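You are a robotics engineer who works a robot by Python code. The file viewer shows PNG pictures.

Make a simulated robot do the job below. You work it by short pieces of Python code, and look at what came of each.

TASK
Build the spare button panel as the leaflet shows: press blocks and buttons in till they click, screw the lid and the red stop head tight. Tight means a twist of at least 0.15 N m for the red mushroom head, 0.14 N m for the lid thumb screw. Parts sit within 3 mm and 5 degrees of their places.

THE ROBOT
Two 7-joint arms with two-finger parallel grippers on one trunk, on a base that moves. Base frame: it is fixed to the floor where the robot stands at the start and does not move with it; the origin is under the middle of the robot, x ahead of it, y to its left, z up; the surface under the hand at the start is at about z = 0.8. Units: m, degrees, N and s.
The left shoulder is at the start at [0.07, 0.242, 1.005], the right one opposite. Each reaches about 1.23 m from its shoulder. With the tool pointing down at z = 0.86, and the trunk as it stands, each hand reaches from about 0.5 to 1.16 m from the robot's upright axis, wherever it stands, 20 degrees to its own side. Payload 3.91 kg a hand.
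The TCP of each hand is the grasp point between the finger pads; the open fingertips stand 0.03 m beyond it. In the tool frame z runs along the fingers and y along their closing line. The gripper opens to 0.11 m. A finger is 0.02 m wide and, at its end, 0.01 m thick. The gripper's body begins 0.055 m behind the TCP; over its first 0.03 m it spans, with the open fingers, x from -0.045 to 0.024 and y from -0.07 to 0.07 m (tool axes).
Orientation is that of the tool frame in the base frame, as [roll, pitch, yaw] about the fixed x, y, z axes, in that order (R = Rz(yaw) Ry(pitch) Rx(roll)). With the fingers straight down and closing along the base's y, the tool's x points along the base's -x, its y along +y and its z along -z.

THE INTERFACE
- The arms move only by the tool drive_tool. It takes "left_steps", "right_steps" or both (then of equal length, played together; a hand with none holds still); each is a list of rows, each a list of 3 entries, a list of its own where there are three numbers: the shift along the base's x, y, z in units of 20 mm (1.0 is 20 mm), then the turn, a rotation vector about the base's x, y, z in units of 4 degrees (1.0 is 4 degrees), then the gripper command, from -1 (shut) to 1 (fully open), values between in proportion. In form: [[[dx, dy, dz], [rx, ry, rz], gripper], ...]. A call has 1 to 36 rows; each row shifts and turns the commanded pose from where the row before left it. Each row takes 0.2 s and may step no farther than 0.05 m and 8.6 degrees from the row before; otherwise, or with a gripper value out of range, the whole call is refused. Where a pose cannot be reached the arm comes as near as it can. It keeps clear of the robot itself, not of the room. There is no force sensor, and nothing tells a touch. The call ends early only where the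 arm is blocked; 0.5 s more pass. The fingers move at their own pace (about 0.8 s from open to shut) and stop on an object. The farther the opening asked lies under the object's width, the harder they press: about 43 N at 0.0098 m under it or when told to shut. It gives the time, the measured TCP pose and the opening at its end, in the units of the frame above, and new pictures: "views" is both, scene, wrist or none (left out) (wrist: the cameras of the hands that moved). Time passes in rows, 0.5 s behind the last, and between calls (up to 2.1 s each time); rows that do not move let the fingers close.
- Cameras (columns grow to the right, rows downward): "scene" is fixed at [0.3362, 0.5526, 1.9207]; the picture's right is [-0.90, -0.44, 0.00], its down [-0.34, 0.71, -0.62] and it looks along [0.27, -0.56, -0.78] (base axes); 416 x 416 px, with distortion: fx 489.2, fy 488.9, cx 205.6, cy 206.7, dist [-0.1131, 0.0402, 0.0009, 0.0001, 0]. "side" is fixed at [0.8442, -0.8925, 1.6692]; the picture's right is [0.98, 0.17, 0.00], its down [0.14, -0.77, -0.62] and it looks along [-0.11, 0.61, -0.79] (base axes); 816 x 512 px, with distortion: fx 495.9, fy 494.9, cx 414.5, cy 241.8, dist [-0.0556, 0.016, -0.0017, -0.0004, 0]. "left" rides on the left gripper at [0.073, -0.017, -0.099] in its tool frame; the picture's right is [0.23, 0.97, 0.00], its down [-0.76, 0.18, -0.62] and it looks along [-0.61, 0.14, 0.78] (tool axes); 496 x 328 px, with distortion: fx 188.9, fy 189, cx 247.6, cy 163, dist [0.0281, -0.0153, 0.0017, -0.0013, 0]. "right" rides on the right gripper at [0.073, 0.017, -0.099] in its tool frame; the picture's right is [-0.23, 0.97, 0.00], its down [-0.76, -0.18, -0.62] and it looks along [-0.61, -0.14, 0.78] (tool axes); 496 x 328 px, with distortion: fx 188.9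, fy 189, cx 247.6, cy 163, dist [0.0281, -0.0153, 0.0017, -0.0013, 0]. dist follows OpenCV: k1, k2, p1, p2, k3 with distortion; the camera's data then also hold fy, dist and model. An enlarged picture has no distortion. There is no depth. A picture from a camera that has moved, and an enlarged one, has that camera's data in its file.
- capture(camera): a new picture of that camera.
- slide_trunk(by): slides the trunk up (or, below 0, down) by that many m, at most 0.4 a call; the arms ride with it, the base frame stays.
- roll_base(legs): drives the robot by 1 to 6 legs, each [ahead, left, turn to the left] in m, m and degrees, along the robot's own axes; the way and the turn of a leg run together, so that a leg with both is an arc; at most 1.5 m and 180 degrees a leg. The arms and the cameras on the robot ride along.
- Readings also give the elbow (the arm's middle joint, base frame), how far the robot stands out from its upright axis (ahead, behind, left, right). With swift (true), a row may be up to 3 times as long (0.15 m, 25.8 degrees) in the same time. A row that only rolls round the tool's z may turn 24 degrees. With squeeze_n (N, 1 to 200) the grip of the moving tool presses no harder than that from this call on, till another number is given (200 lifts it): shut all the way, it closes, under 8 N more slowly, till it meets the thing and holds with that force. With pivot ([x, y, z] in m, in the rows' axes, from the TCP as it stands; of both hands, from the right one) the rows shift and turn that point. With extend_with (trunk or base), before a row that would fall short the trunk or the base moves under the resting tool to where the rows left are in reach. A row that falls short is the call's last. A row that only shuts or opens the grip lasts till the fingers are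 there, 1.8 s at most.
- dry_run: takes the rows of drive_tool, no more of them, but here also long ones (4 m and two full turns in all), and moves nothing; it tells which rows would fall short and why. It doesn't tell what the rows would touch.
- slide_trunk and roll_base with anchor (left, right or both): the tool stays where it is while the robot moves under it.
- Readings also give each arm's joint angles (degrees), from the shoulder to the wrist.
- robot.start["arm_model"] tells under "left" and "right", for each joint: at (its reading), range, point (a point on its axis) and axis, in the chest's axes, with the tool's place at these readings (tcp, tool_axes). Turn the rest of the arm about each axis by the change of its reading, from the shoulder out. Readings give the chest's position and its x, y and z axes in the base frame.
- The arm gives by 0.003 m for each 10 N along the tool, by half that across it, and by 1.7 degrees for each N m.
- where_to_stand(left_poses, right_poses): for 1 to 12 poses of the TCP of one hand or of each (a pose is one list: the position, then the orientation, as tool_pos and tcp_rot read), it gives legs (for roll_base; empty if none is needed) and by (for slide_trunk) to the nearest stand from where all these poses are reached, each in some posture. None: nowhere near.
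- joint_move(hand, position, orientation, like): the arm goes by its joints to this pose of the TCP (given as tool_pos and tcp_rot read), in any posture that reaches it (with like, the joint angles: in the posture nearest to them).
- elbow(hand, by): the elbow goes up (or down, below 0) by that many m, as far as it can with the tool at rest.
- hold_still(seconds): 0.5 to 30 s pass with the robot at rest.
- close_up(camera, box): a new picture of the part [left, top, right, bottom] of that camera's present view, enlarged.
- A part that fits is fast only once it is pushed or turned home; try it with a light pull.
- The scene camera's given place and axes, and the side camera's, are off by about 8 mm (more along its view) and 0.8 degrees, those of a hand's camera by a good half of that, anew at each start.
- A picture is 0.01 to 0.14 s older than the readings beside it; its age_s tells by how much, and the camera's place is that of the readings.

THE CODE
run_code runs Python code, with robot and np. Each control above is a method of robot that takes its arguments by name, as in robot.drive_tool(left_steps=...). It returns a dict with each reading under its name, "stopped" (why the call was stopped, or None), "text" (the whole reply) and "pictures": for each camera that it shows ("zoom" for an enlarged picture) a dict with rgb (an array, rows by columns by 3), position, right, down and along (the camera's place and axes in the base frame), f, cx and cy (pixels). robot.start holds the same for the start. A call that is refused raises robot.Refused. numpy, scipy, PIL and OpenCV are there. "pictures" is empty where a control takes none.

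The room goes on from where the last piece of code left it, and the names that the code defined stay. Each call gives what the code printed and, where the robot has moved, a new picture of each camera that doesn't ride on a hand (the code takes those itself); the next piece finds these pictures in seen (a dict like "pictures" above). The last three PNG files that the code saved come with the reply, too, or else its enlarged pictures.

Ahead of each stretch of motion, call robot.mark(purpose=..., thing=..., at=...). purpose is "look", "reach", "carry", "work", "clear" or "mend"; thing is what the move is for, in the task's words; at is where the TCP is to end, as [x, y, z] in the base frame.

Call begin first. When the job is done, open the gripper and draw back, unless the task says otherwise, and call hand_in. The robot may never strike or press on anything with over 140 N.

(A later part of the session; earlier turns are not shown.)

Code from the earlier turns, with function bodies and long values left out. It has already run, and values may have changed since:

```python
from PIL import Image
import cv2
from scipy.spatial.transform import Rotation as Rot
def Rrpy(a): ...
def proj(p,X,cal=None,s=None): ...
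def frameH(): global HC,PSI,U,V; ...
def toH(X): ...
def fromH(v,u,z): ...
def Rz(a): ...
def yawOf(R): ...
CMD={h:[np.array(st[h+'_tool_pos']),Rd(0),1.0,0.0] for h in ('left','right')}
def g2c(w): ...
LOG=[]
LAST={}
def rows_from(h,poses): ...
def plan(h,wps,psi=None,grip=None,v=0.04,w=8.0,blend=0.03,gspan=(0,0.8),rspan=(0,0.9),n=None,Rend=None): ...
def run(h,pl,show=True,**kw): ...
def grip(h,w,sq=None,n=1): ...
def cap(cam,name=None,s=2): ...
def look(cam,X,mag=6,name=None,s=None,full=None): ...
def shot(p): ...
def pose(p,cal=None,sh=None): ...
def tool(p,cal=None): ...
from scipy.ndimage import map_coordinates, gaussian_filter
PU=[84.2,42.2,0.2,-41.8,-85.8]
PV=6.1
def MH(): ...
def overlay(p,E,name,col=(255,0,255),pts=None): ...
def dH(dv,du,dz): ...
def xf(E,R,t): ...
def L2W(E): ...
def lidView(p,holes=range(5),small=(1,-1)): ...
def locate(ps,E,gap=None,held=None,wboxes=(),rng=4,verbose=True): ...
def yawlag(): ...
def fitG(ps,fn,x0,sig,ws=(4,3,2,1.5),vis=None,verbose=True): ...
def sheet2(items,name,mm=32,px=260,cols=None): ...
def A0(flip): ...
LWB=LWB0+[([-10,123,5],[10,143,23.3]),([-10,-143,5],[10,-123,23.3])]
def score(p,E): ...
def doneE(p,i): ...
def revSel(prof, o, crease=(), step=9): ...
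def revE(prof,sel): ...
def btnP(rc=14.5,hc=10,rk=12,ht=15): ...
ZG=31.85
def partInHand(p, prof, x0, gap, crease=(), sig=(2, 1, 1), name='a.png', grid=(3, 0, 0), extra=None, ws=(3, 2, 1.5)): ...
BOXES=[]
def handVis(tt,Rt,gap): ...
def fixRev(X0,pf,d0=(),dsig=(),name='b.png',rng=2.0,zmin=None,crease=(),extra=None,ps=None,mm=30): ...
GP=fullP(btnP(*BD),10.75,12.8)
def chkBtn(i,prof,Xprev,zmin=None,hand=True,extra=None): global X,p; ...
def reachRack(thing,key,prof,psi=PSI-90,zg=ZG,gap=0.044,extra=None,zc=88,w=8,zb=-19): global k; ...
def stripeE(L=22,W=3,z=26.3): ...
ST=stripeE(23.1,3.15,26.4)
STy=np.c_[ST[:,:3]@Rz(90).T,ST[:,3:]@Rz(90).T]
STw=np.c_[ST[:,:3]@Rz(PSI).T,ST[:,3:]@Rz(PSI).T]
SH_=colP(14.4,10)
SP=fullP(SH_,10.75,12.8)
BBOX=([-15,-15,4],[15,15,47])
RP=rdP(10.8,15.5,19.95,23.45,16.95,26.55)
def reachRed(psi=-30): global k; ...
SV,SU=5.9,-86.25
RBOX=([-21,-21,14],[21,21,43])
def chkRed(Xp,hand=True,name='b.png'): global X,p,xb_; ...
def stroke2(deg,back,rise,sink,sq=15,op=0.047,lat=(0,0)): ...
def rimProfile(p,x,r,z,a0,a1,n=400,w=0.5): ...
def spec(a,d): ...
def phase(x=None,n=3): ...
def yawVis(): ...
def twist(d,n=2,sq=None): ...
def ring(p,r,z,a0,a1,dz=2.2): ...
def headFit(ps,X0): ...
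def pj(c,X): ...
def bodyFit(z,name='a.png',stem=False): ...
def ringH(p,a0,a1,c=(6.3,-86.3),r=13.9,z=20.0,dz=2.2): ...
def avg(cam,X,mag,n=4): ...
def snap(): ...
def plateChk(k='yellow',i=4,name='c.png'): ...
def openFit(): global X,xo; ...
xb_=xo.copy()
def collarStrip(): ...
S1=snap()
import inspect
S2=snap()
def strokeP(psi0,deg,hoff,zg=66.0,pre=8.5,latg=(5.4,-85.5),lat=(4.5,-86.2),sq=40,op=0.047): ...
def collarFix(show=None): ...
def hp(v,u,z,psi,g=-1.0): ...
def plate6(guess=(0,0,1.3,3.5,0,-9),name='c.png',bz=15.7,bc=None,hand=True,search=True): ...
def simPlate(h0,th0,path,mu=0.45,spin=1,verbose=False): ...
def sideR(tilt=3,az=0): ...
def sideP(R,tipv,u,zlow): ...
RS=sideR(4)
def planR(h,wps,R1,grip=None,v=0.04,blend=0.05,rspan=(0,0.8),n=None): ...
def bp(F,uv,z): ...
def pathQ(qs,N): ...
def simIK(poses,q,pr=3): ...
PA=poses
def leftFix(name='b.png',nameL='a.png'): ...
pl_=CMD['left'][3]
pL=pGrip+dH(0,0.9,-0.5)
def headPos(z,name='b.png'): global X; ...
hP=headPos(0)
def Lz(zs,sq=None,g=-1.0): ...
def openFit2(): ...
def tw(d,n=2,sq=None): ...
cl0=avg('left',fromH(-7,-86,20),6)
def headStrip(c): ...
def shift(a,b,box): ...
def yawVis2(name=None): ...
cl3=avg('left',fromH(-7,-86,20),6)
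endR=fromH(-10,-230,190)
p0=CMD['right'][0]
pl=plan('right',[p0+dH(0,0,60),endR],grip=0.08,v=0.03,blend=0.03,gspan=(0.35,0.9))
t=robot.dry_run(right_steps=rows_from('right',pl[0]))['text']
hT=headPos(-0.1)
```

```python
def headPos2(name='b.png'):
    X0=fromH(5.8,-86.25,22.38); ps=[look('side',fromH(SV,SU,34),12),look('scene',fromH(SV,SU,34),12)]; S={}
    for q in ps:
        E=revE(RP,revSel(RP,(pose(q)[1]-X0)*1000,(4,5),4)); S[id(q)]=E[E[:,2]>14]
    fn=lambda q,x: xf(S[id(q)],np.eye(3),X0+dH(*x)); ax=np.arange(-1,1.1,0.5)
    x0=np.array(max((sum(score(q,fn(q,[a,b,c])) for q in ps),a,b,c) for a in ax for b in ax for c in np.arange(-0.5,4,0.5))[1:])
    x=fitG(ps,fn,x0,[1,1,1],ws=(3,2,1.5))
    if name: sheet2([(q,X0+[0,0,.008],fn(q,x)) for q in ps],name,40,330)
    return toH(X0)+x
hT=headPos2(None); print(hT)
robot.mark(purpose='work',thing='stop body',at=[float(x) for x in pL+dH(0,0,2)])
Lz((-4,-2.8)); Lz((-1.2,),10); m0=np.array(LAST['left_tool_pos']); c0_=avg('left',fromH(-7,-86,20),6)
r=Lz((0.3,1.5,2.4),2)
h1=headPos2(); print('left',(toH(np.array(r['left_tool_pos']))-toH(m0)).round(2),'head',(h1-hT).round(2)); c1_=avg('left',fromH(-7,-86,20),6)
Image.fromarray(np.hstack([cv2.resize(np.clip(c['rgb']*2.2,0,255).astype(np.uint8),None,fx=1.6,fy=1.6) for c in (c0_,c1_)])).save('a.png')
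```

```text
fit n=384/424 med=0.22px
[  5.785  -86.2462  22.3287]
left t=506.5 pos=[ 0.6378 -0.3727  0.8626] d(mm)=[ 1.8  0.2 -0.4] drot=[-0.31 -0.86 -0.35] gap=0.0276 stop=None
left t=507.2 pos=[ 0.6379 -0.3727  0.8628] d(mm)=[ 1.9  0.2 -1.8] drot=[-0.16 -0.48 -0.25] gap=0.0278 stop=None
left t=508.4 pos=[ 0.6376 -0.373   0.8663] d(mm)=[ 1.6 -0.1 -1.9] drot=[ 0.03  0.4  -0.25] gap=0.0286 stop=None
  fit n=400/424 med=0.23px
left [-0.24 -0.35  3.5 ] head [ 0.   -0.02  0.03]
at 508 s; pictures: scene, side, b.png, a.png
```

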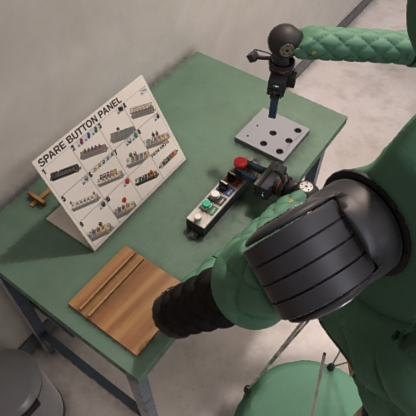

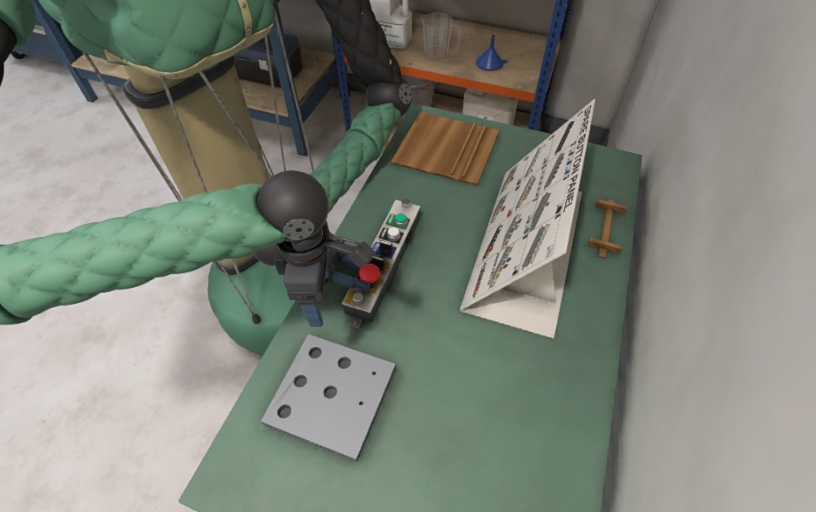

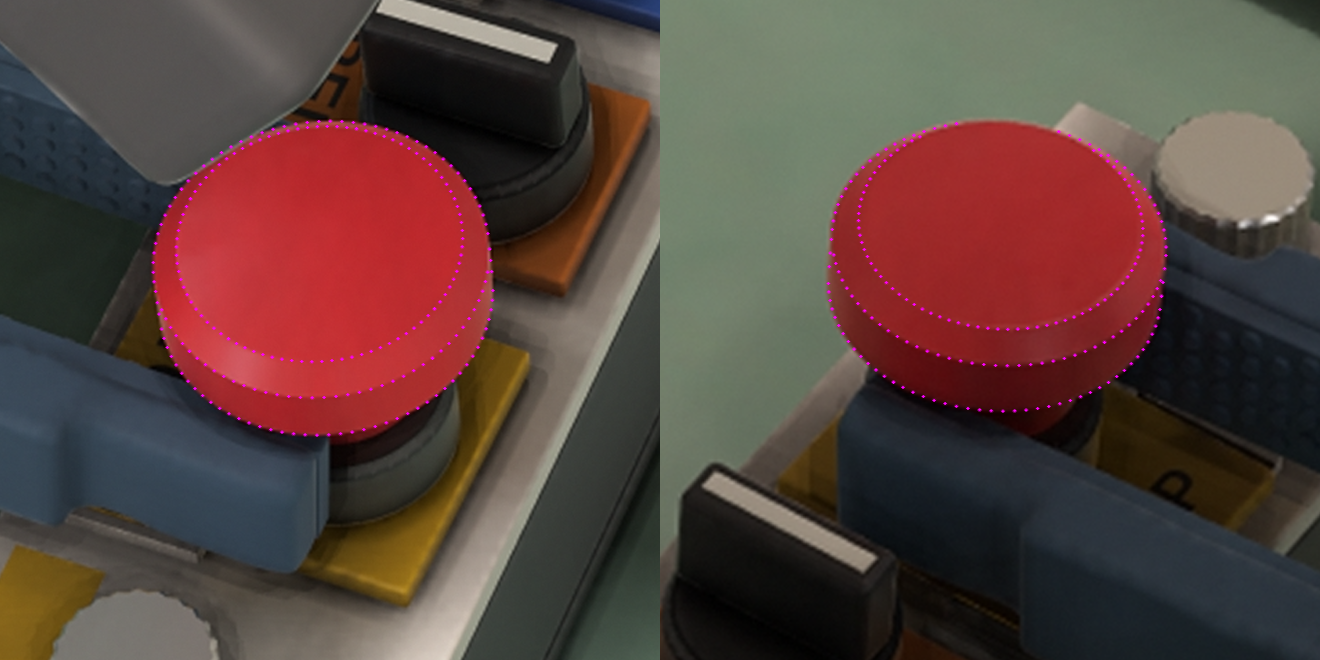

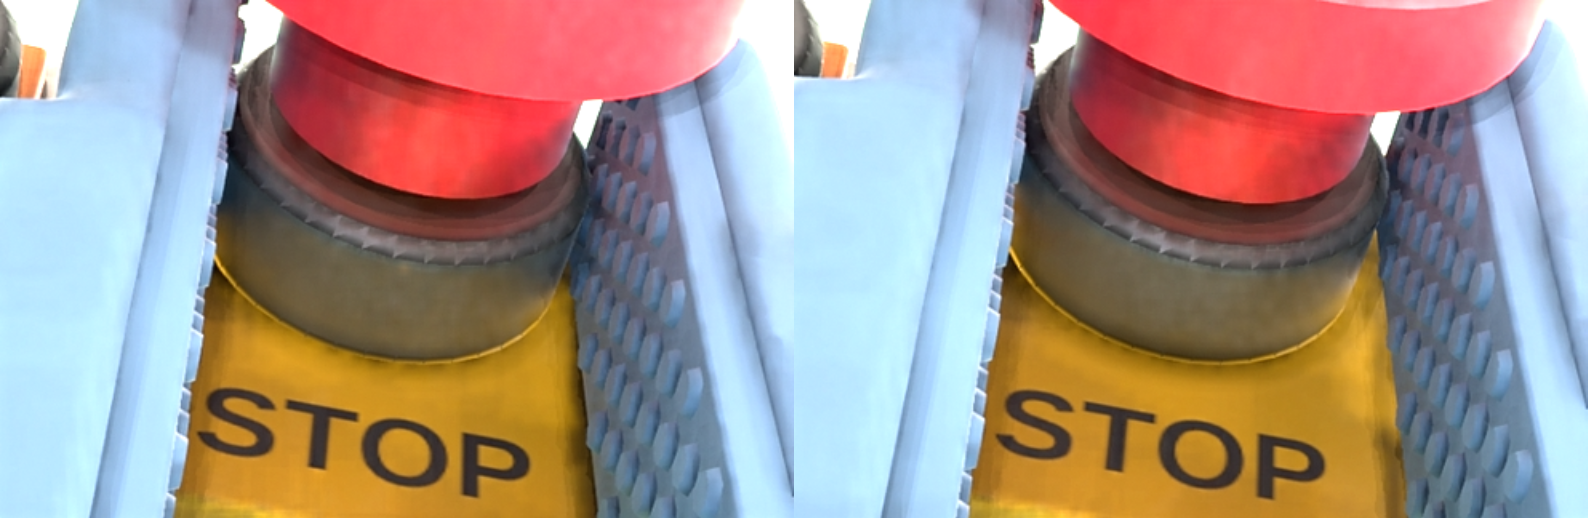

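```python
pc=CMD['left'][0]; Go=g2c(0.033)
back=[(pc,RS,Go)]+[(pc+dH(-d,0,z),RS,Go) for d,z in ((2,-1.5),(9,-1.8),(20,-1.5),(33,0))]
idx=[25,23,21,20,19,18,17,16,15,14,13,12]
ret=[(PA[i][0]+dH(-6 if i>20 else 0,0,min(30,(26-i)*4)),PA[i][1],g2c(min(0.08,0.033+max(0,22-i)*0.007))) for i in idx]
Pl=ret[-1]; ret[-1]=((Pl[0]*0.7+ret[-2][0]*0.3),Pl[1],Pl[2]); ret.append(Pl)
poses=back+ret; rows=rows_from('left',poses); print([toH(p[0]).round(0).tolist() for p in poses]); print(max(np.linalg.norm(r[0])*20 for r in rows),max(np.linalg.norm(r[1])*4 for r in rows))
t=robot.dry_run(left_steps=rows)['text']; print(t); assert 'every row' in t
robot.mark(purpose='clear',thing='stop body',at=[float(x) for x in poses[-1][0]])
r=run('left',(poses,pl_),squeeze_n=200)
h2=headPos2(); print('head',(h2-hT).round(2))
```

```text
[[-19.0, -86.0, 28.0], [-21.0, -86.0, 27.0], [-28.0, -86.0, 26.0], [-39.0, -86.0, 27.0], [-52.0, -86.0, 28.0], [-70.0, -79.0, 38.0], [-74.0, -56.0, 58.0], [-76.0, -12.0, 82.0], [-67.0, 16.0, 93.0], [-61.0, 46.0, 102.0], [-54.0, 78.0, 109.0], [-47.0, 110.0, 113.0], [-39.0, 143.0, 116.0], [-32.0, 176.0, 119.0], [-26.0, 207.0, 122.0], [-21.0, 238.0, 124.0], [-19.0, 259.0, 125.0], [-19.0, 268.0, 126.0]]
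50.05454699042745 7.474632905064001
every row is in reach
left t=512.8 pos=[ 0.7004 -0.0255  0.9639] d(mm)=[ 3.3 -1.6 -2.1] drot=[ 0.1  -0.09 -0.09] gap=0.0805 stop=None
  fit n=388/424 med=0.22px
head [0.02 0.   0.01]
at 513 s; pictures: scene, side, b.png
```

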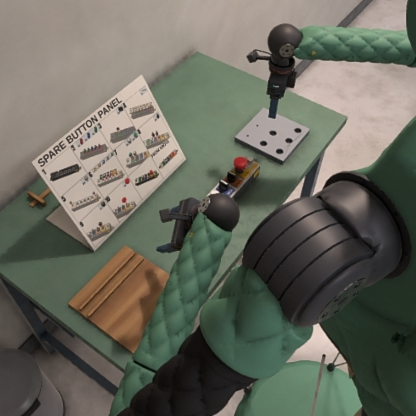

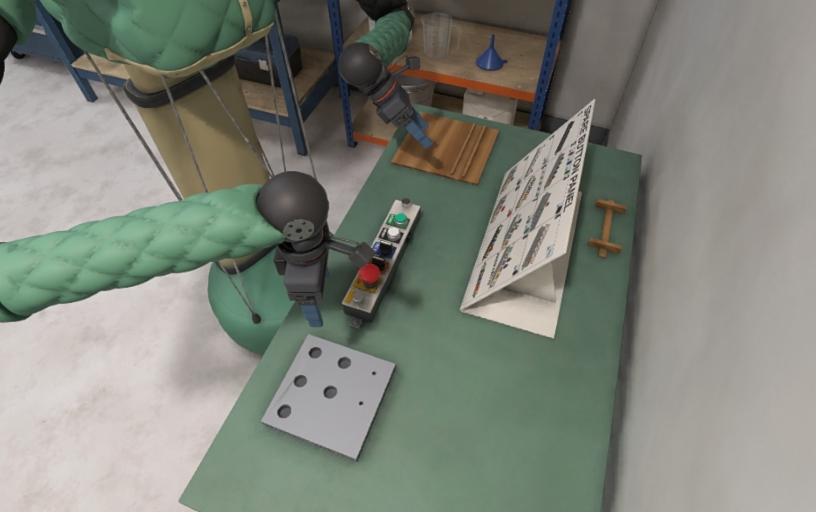

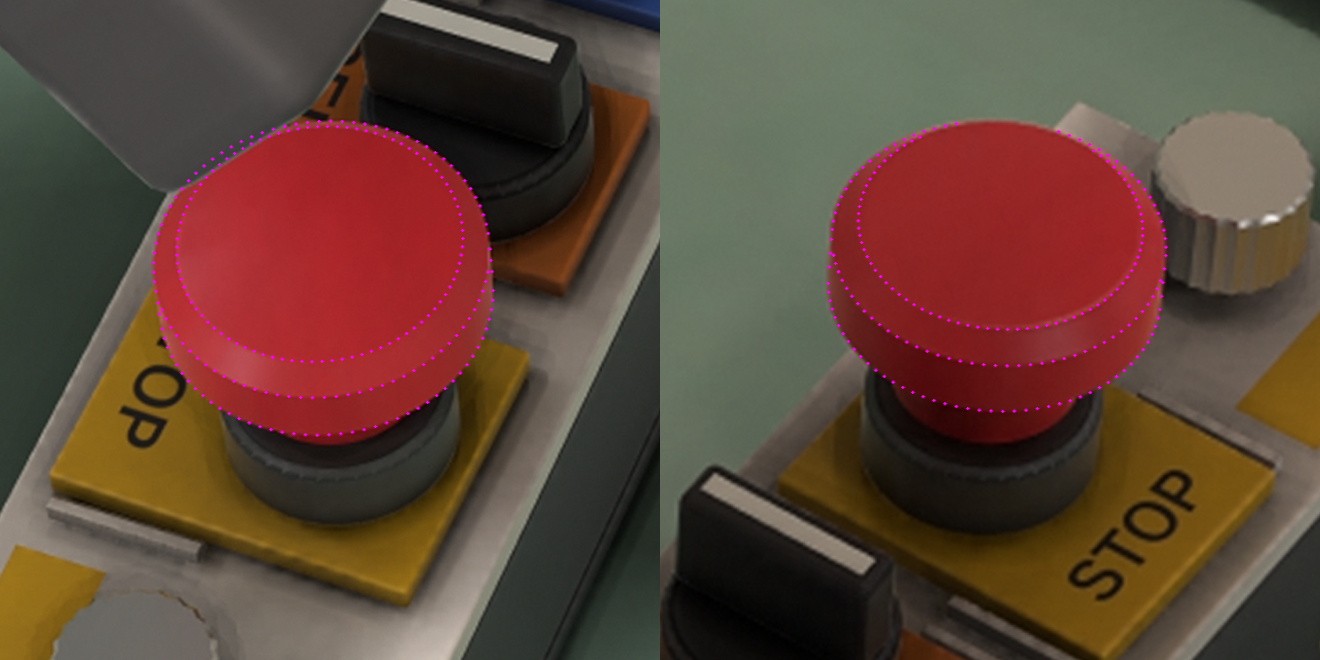

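```python
B=np.array([5.8,-86.25,9.5]); xpl=plate6((0,-0.8,0,0,0,-1),bz=0,search=True,name=None)
Bf,_=bodyFit(0.1,None)
Fs=cap('side'); look('side',fromH(0,0,10),3.4,name='a.png',full=Fs)
Fr=cap('right'); look('right',fromH(0,-10,10),2.2,name='b.png',full=Fr)
Fl=cap('left','c.png',2)
print(LAST['text'])
```

```text
fit n=63/68 med=0.32px
  plate hole off [-0.2 -0.8  0.3] rot [-0.81  0.13 -0.81]
  corners [[-24.7, -67.3, 9.3], [-25.3, -105.1, 9.8], [22.5, -105.7, 9.7], [23.1, -67.9, 9.2]]
  fit n=101/103 med=0.33px
  body at [  5.97 -86.35   9.8 ] off hole [-0.13 -0.55  0.4 ]
time_s: 512.8
left_tool_pos: [0.7004, -0.0255, 0.9639]
left_tcp_rot: [162.0, -37.7, 26.4]
left_finger_gap: 0.0805
left_joint angles: [1.3, 37.6, -40.3, 139.4, -12.0, -103.5, -84.0]
left_elbow: [0.5427, 0.4565, 0.9633]
right_tool_pos: [0.6219, -0.5154, 1.0294]
right_tcp_rot: [179.8, -0.1, 10.3]
right_finger_gap: 0.0799
right_joint angles: [54.9, 52.7, -67.4, 115.3, -111.7, 92.8, 17.3]
right_elbow: [0.1577, -0.7128, 1.2143]
left joints allow a turn about the tool's z of: [170.0, -120.0]
trunk travel left (down, up): [-0.849, 0.091]
robot x, y, heading: [0.1684, 0.0367, -30.5]
stands out: [0.765, 0.27, 0.649, 0.744]
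chest position: [0.1745, 0.0325, 1.404]
chest axes: [[0.8628, -0.5056, -0.0063], [0.5056, 0.8628, 0.0007], [0.0051, -0.0038, 1.0]]
at 513 s; pictures: a.png, b.png, c.png
```

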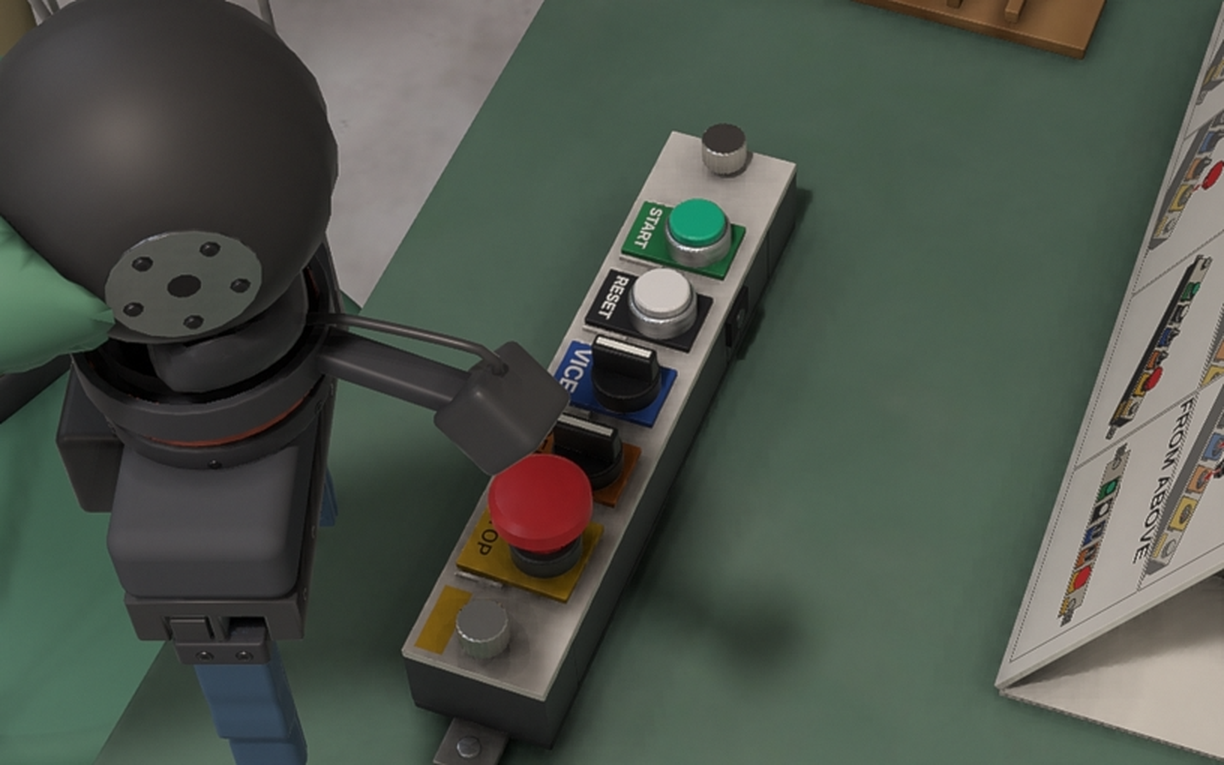

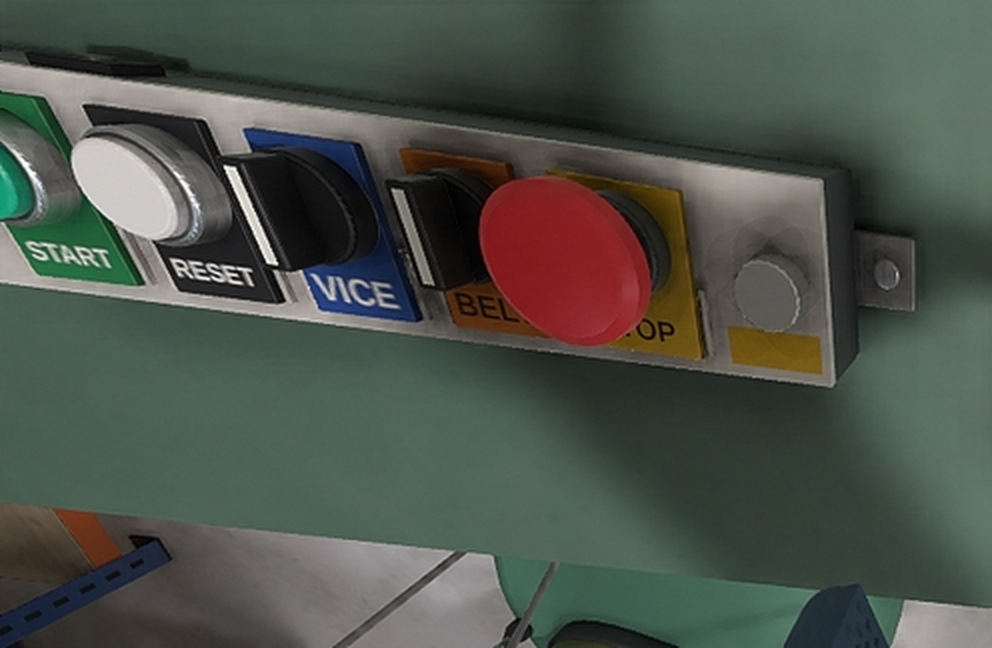

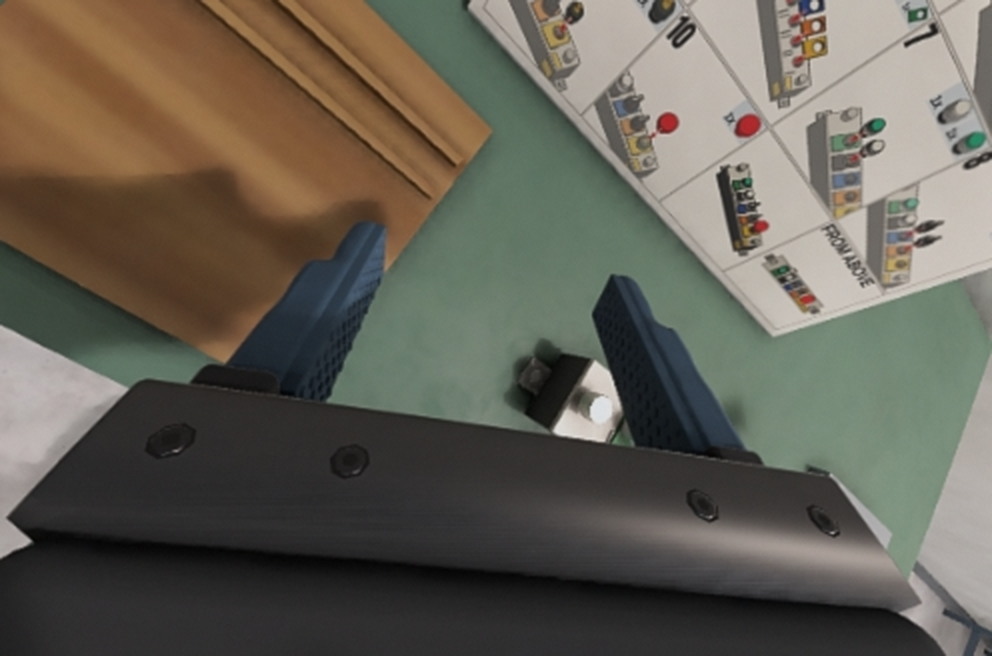

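```python
S3=dict(side=avg('side',fromH(SV,SU,26),12),scene=avg('scene',fromH(SV,SU,26),12))
def esh(a,b,box):
    def g(q):
        I=np.log(np.float32(q['rgb']).mean(2)+8)[box[1]:box[3],box[0]:box[2]]; I=gaussian_filter(I,1.0); return np.float32(I-gaussian_filter(I,4))
    A,Bq=g(a),g(b); cc,W=cv2.findTransformECC(A,Bq,np.eye(2,3,dtype=np.float32),cv2.MOTION_TRANSLATION,(3,100,1e-5),None,1); return W[:,2].round(2),round(cc,2)
ims=[]
for k,boxes in (('side',dict(sel=(520,60,615,165),lid=(640,60,720,200))),('scene',dict(sel=(25,250,170,400),knob=(305,85,395,180)))):
    print(k,'px/mm',round(S3[k]['f']/np.linalg.norm(fromH(SV,SU,26)-pose(S3[k])[1])/1000,2),{n:esh(S2[k],S3[k],b) for n,b in boxes.items()})
    im=np.hstack([S2[k]['rgb'],S3[k]['rgb']]).astype(np.uint8).copy()
    for b in boxes.values(): cv2.rectangle(im,b[:2],b[2:],(255,0,255),1)
    ims.append(cv2.resize(im,(1400,int(1400*im.shape[0]/im.shape[1]))))
Image.fromarray(np.vstack(ims)).save('a.png')
```

```text
side px/mm 6.04 {'sel': (array([ 0.44, -0.33], dtype=float32), 0.95), 'lid': (array([-0.01, -0.03], dtype=float32), 0.98)}
scene px/mm 4.0 {'sel': (array([-0.52,  1.05], dtype=float32), 0.94), 'knob': (array([0.28, 0.23], dtype=float32), 0.81)}
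at 513 s; pictures: a.png
```

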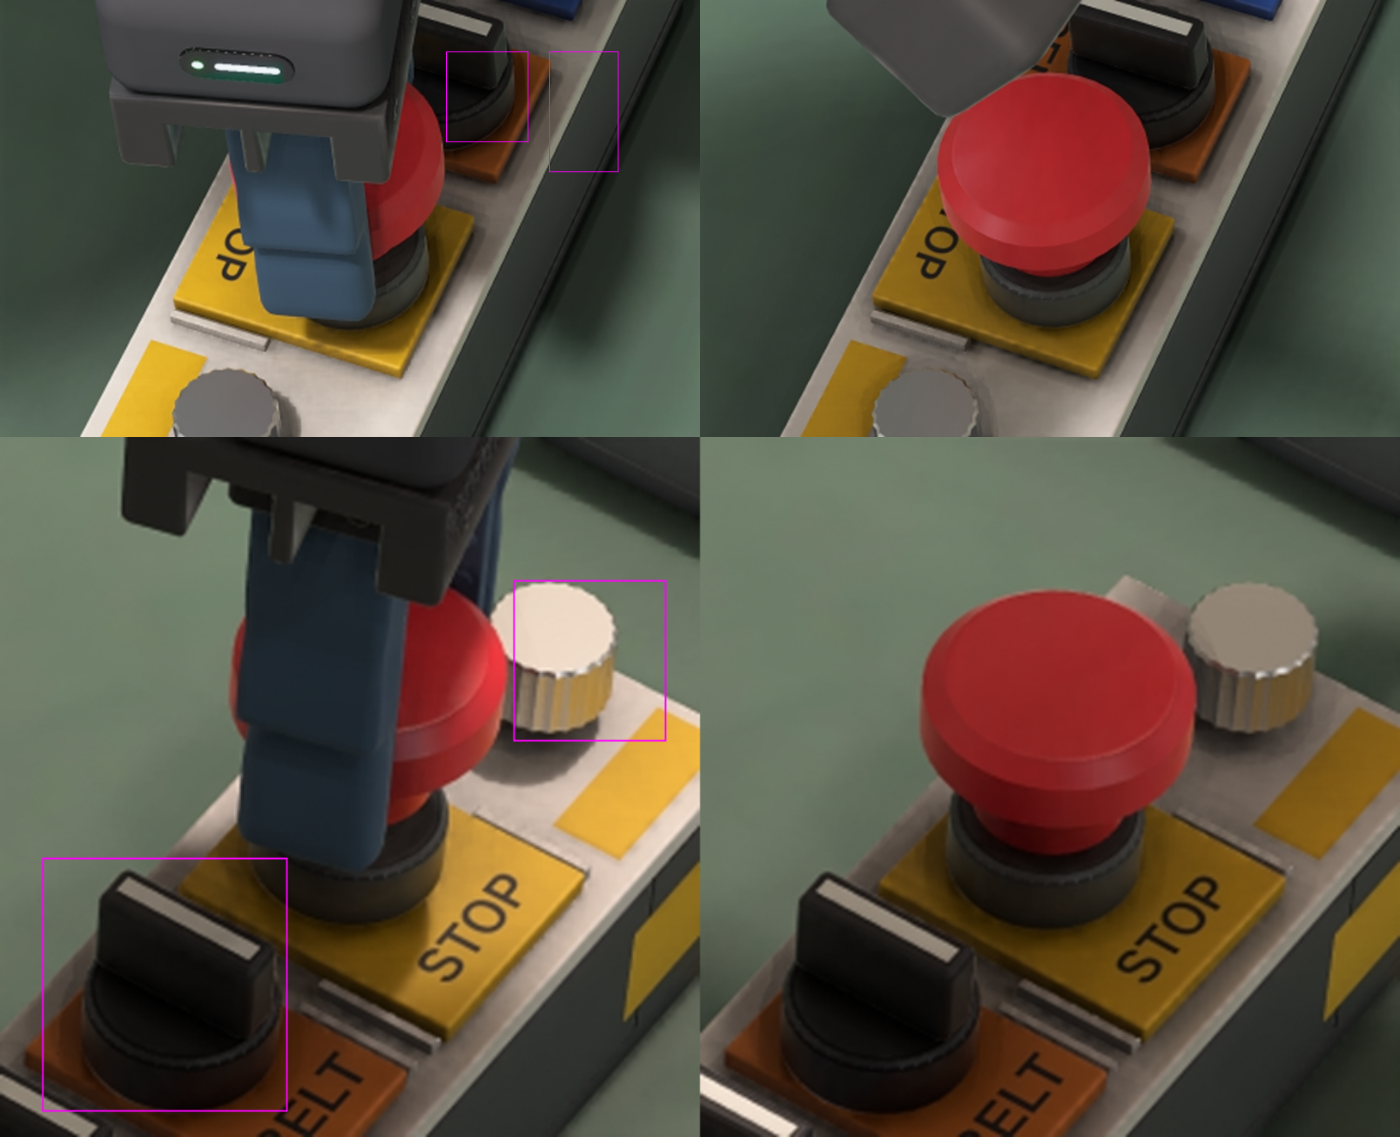

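```python
for k,boxes in (('side',dict(stripe=(545,0,595,35),collar=(535,115,605,165),blue=(620,0,700,30),label=(140,390,250,430))),('scene',dict(stripe=(60,252,160,320),collar=(45,345,170,402),label=(322,160,410,255),orangeR=(185,345,245,410),vice=(0,372,60,415)))):
    for n,b in boxes.items():
        try: print(k,n,'S1->S2',esh(S1[k],S2[k],b),'S2->now',esh(S2[k],S3[k],b))
        except Exception as ex: print(k,n,'fail')
    q=S3[k]; X0=fromH(PV,PU[3],35); print(' px per mm v,u,z',[(proj(q,X0+dH(*d),None,1)-proj(q,X0,None,1)).round(2) for d in np.eye(3)])
ims=[]
for k,b in (('scene',(30,240,190,410)),('side',(490,0,650,170))):
    a=np.float32(S2[k]['rgb']).mean(2)[b[1]:b[3],b[0]:b[2]]; c=np.float32(S3[k]['rgb']).mean(2)[b[1]:b[3],b[0]:b[2]]; d=np.log(c+8)-np.log(a+8); d-=np.median(d)
    ims.append(cv2.resize(np.clip(128+d*250,0,255).astype(np.uint8),None,fx=4,fy=4,interpolation=cv2.INTER_CUBIC))
Image.fromarray(np.hstack(ims)).save('a.png'); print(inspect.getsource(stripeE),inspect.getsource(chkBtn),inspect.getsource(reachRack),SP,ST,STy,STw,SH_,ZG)
```

```text
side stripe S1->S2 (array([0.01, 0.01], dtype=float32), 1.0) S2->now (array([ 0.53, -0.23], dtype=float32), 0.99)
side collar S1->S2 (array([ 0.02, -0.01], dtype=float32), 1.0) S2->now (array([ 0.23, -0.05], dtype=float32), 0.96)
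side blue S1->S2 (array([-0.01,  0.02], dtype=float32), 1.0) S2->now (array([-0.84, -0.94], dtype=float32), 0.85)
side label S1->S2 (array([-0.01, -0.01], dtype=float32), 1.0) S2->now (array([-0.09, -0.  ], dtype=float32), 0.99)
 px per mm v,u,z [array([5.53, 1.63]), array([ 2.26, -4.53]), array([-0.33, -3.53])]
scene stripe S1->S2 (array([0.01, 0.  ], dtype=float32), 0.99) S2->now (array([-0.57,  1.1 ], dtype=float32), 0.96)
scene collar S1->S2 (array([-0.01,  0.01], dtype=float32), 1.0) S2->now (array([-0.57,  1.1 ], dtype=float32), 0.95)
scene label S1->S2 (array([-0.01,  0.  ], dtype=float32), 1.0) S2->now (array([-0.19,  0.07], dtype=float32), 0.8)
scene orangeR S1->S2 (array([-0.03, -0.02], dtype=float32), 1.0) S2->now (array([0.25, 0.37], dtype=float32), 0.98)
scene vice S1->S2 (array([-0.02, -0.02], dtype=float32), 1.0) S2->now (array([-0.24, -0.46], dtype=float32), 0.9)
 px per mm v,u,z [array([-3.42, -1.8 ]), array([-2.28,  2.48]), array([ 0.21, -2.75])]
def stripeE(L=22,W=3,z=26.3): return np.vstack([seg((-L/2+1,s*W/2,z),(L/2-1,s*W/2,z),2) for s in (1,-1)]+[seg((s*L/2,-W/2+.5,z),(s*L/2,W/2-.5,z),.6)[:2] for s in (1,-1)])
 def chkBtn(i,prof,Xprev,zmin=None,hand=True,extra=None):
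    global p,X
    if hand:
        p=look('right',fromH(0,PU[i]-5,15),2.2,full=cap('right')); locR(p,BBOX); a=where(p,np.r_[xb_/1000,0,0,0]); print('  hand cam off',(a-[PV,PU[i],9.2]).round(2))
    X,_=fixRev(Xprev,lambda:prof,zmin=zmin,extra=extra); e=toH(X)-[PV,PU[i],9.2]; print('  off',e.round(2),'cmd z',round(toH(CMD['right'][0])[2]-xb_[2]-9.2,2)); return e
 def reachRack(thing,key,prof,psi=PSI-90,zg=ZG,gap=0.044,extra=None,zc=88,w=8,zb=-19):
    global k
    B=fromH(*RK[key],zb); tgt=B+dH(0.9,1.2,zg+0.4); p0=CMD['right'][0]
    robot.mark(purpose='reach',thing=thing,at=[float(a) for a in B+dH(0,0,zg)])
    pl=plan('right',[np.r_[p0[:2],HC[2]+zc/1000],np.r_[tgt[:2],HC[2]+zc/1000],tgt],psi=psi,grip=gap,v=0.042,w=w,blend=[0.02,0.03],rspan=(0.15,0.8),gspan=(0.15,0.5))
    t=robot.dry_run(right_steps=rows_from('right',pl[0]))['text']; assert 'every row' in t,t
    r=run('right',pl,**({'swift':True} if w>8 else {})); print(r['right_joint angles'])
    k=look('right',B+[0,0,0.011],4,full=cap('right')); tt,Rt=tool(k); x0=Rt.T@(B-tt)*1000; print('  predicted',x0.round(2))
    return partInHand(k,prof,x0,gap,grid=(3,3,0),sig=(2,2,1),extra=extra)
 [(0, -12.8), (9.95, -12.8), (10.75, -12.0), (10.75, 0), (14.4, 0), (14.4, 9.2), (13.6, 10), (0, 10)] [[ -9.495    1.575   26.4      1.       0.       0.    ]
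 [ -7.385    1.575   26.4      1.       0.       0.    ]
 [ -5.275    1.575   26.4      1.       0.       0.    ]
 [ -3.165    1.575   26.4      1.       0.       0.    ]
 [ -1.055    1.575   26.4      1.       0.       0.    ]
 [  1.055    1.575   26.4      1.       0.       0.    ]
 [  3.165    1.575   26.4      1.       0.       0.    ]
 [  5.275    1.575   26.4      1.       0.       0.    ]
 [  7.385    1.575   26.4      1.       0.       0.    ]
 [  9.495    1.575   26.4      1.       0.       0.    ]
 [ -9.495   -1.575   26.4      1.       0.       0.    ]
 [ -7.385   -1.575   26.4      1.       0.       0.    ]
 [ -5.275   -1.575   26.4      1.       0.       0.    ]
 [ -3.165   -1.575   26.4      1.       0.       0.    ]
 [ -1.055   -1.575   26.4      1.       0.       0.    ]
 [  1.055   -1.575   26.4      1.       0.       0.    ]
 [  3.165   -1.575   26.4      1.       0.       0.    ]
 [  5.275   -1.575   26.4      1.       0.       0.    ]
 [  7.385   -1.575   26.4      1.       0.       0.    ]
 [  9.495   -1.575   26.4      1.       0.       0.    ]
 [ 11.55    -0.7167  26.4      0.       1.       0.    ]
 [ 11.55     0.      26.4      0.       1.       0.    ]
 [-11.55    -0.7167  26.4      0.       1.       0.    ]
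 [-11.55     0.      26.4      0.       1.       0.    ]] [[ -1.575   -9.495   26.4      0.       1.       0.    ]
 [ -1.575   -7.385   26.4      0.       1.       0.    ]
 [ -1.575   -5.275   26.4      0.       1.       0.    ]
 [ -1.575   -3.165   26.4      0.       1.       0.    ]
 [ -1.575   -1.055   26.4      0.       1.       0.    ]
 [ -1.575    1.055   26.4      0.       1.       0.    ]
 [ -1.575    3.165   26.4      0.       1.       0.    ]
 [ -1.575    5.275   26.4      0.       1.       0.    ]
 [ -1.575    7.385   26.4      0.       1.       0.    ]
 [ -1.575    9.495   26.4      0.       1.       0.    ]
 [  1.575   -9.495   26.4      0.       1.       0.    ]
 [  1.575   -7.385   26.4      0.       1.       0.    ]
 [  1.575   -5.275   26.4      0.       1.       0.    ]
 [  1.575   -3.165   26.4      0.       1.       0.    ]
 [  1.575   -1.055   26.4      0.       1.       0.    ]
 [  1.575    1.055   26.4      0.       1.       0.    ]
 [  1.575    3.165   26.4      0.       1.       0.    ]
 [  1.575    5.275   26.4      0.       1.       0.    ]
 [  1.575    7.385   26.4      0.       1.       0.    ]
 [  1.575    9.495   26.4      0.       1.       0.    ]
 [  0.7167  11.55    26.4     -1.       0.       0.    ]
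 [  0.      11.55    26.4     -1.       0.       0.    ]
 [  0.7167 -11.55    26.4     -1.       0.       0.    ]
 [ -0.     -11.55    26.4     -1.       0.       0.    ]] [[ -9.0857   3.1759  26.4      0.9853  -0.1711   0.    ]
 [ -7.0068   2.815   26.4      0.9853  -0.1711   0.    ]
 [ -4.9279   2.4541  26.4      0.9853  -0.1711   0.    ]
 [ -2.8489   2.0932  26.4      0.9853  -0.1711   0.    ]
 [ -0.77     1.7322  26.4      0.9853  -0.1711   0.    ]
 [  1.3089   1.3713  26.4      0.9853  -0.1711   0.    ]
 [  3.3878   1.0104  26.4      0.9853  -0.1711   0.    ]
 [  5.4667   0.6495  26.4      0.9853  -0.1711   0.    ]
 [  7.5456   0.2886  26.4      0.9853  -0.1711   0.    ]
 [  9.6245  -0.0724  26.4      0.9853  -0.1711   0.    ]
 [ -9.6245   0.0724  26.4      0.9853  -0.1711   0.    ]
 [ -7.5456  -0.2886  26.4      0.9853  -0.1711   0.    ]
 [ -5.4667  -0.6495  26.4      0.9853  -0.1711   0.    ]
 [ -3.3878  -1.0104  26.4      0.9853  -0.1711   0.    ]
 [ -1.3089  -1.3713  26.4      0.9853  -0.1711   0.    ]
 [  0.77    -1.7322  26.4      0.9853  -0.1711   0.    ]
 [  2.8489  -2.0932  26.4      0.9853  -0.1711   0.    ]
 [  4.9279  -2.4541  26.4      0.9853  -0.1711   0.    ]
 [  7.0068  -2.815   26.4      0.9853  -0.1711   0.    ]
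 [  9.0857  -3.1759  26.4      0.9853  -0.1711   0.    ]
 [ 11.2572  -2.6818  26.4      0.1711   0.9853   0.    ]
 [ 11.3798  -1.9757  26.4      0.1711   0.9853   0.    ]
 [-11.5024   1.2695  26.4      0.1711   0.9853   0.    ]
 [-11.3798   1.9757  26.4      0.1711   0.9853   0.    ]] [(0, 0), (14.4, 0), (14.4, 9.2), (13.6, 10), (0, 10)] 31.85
at 513 s; pictures: a.png
```

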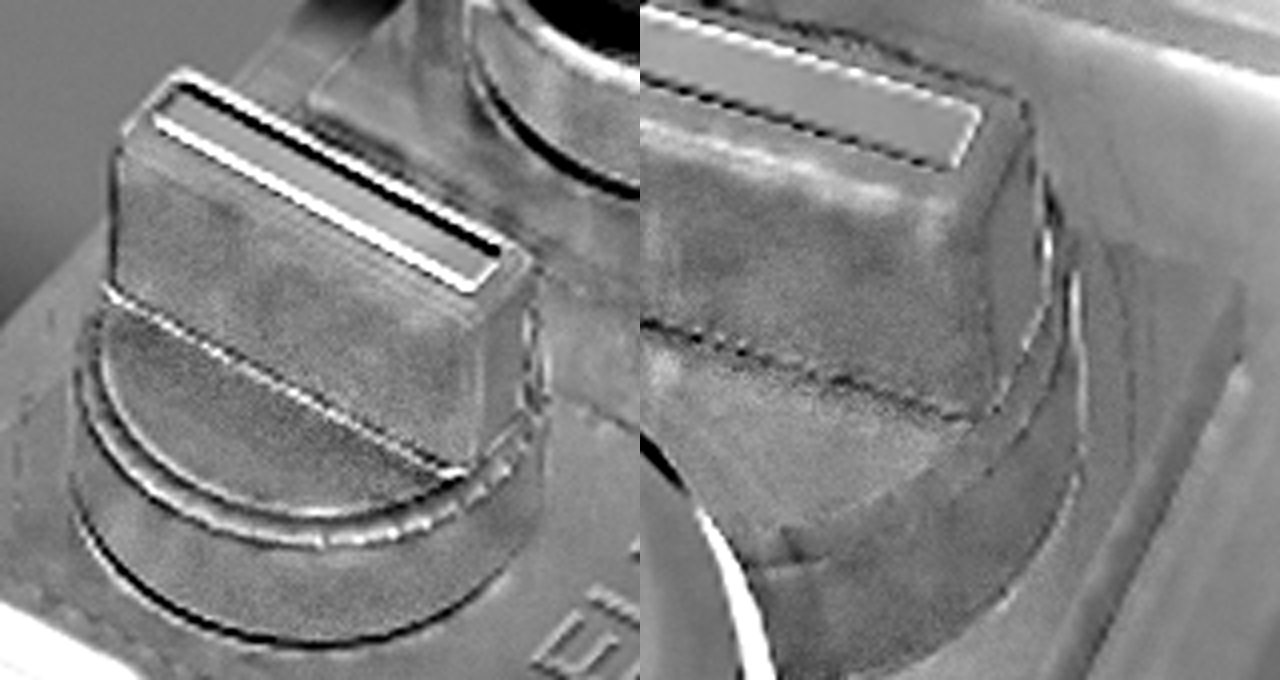

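```python
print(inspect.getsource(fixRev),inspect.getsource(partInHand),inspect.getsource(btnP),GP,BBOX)
def pics(o,pre,d=0):
    if isinstance(o,dict):
        if 'rgb' in o and 'f' in o: yield pre,o
        elif d<2:
            for k,v in o.items(): yield from pics(v,f'{pre}[{k}]',d+1)
    elif isinstance(o,(list,tuple)) and d<2:
        for k,v in enumerate(o): yield from pics(v,f'{pre}[{k}]',d+1)
for n,o in list(globals().items()):
    if n in('LOG',): continue
    for nm,q in pics(o,n):
        if q.get('cam') in('side','scene') and q['f']>1200:
            try:
                H_,W_=q['rgb'].shape[:2]; ins=[i for i in range(5) if (lambda uv:20<uv[0]<W_-20 and 20<uv[1]<H_-20)(proj(q,fromH(PV,PU[i],20),None,1))]
                if ins: print(nm,q['cam'],round(q['f']),ins,end=' | ')
            except Exception: pass
```

```text
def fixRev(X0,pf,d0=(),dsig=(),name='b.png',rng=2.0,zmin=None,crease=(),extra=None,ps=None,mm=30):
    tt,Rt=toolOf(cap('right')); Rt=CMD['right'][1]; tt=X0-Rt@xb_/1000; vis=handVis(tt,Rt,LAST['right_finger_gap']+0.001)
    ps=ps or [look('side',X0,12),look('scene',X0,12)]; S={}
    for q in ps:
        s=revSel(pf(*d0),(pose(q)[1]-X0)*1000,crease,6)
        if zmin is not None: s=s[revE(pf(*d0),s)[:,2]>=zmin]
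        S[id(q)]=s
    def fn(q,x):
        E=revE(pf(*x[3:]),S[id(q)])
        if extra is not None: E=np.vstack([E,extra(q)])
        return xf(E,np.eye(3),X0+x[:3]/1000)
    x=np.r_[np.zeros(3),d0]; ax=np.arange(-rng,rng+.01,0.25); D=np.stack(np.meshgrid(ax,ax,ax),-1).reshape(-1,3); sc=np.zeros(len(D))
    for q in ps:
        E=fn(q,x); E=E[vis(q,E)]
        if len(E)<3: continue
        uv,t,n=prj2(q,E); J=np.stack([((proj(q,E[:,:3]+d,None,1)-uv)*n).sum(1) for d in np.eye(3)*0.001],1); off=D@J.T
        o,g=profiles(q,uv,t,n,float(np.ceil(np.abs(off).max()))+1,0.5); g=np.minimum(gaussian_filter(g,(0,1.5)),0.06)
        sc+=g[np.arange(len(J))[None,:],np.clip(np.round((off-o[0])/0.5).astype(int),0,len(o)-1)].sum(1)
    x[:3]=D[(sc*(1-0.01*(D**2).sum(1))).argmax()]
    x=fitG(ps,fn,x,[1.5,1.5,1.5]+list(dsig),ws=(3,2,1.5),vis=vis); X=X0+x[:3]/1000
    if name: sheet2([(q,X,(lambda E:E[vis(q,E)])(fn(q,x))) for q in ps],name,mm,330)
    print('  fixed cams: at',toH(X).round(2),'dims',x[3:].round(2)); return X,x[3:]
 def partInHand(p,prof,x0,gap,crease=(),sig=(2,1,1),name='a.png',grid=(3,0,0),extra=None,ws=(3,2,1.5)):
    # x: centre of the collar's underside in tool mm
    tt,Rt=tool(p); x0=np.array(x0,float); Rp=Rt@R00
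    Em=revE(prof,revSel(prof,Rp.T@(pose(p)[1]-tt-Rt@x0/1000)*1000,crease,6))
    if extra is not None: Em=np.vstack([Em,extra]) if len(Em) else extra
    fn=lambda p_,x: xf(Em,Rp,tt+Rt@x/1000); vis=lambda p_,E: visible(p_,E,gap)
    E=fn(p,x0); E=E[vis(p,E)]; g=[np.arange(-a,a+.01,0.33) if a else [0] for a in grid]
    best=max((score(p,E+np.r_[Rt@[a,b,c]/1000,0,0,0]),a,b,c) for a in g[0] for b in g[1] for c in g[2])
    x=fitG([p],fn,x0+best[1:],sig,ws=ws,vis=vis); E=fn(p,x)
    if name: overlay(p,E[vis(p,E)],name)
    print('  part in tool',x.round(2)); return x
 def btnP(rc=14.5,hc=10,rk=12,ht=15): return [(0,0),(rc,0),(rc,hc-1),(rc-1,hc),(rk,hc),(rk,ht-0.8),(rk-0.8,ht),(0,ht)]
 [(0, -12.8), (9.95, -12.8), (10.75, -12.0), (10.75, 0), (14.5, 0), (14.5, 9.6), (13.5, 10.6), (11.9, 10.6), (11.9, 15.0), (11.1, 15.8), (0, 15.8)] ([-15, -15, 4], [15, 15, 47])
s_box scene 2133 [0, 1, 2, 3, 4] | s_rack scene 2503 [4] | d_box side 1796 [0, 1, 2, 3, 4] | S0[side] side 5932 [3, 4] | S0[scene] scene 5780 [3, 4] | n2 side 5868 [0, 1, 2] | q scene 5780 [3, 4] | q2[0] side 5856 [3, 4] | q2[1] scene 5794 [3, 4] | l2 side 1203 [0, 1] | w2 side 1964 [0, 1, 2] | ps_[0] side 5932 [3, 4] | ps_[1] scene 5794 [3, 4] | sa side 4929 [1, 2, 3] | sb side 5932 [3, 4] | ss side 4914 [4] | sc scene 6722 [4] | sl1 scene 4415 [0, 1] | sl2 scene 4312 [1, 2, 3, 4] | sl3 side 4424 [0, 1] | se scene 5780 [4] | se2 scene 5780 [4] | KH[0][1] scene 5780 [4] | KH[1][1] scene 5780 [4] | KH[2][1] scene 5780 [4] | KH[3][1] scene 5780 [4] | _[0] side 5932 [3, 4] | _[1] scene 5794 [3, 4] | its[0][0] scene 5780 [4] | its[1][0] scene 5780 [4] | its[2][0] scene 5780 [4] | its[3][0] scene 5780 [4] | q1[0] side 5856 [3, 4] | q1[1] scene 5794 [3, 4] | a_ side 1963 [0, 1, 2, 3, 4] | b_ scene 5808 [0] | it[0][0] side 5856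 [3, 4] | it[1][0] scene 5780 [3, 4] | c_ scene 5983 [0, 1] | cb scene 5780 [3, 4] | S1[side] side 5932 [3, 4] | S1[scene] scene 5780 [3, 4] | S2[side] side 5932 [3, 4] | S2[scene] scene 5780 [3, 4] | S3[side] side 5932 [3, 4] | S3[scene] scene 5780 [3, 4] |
at 513 s; pictures: none, as the robot has not moved
```

```python
def selFit(i,name=None,z0=0.2,hand=True):
    X0=fromH(PV,PU[i]-0.3,9.2+z0); ps=[avg('side',fromH(PV,PU[i],22),12,2),avg('scene',fromH(PV,PU[i],22),12,2)]
    vis=handVis(CMD['right'][0],CMD['right'][1],LAST['right_finger_gap']+0.001)
    fn=lambda q,x: xf(ST,MH()@Rz(x[3]),X0+dH(*x[:3])); ax=np.arange(-1.5,1.6,0.5); M={id(q):vis(q,fn(q,np.zeros(4))) for q in ps}
    x0=np.array(max((sum(score(q,fn(q,[a,b,c,0])[M[id(q)]]) for q in ps),a,b,c,0) for a in ax for b in ax for c in ax)[1:])
    x=fitG(ps,fn,x0,[1,1,1,2],ws=(3,2,1.5),vis=vis); o=toH(X0)+x[:3]-[PV,PU[i],9.2]; print('  selector',i,'off',o.round(2),'yaw',x[3].round(2))
    if name: sheet2([(q,X0+[0,0,.014],fn(q,x)) for q in ps],name,32,330)
    return o
o2=selFit(2,'a.png'); o3=selFit(3,'b.png')
REF={i:avg('side',fromH(PV,PU[i],20),12) for i in range(3)}; REF['sc2']=avg('scene',fromH(PV,PU[2],20),12)
```

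```text
fit n=48/48 med=0.16px
  selector 2 off [-0.13 -0.6  -0.04] yaw -0.17
  fit n=47/48 med=0.14px
  selector 3 off [-0.07 -0.28 -0.14] yaw -0.42
at 513 s; pictures: a.png, b.png
```

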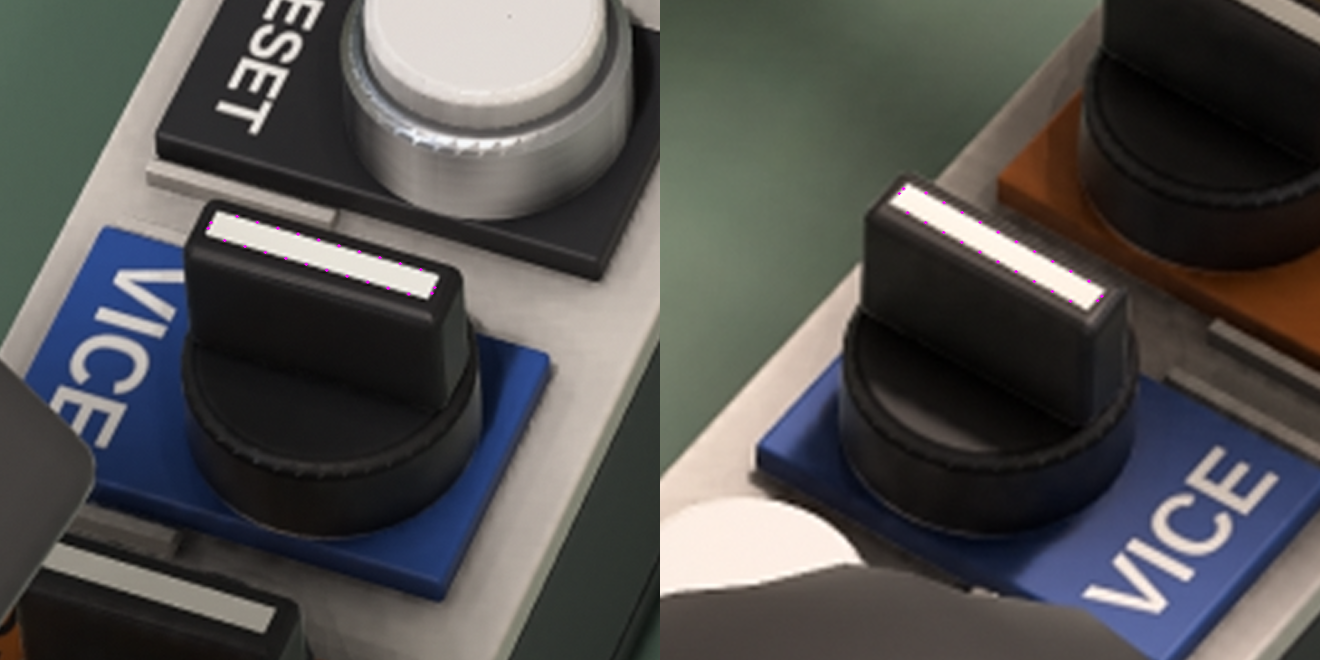

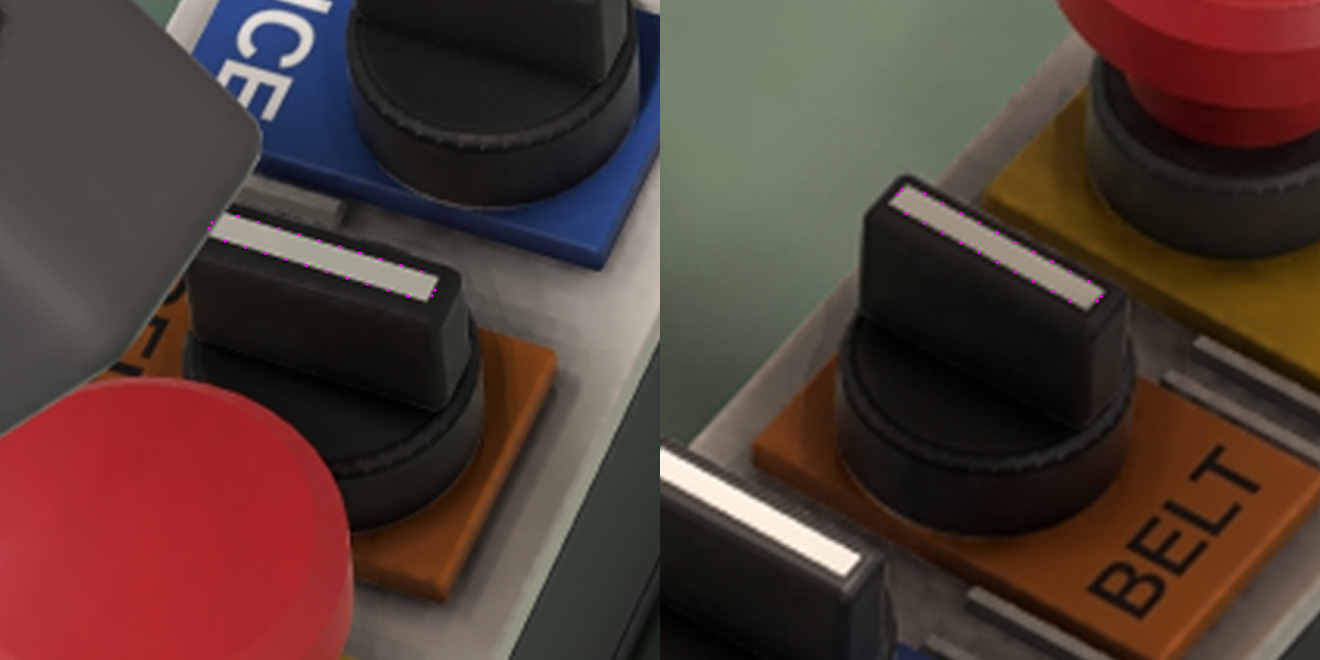

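```python
p0=CMD['right'][0]; tgt=fromH(5.7,-41.0,41.6)
robot.mark(purpose='mend',thing='BELT selector',at=[float(x) for x in tgt])
pl=plan('right',[fromH(5.7,-41.0,112),tgt],psi=PSI-90,grip=0.044,v=0.03,w=7.5,blend=0.04,rspan=(0,0.7),gspan=(0.1,0.55))
print([toH(a[0]).round(0).tolist() for a in pl[0]])
t=robot.dry_run(right_steps=rows_from('right',pl[0]))['text']; print(t); assert 'every row' in t
r=run('right',pl)
k=look('right',fromH(PV,PU[3],22),4,full=cap('right'))
xs_=partInHand(k,SH_,[0,0,32.3],0.044,grid=(2,2,1),sig=(2,2,1),extra=STy); print('part-tool (H)',((CMD['right'][1]@xs_)@MH()).round(2))
```

```text
[[-10.0, -228.0, 189.0], [-9.0, -222.0, 187.0], [-8.0, -212.0, 182.0], [-7.0, -198.0, 177.0], [-6.0, -180.0, 169.0], [-4.0, -162.0, 162.0], [-3.0, -144.0, 154.0], [-1.0, -125.0, 147.0], [0.0, -107.0, 139.0], [2.0, -89.0, 132.0], [3.0, -71.0, 124.0], [5.0, -55.0, 112.0], [5.0, -45.0, 95.0], [6.0, -41.0, 77.0], [6.0, -41.0, 61.0], [6.0, -41.0, 50.0], [6.0, -41.0, 44.0], [6.0, -41.0, 42.0]]
every row is in reach
right t=517.5 pos=[ 0.6694 -0.3334  0.883 ] d(mm)=[ 1.3 -1.1  1.4] drot=[ 0.12  0.08 -0.25] gap=0.0441 stop=None
  fit n=70/88 med=0.29px
  part in tool [ 0.02 -0.27 33.49]
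part-tool (H) [ -0.27   0.02 -33.49]
at 517 s; pictures: scene, side, a.png
```

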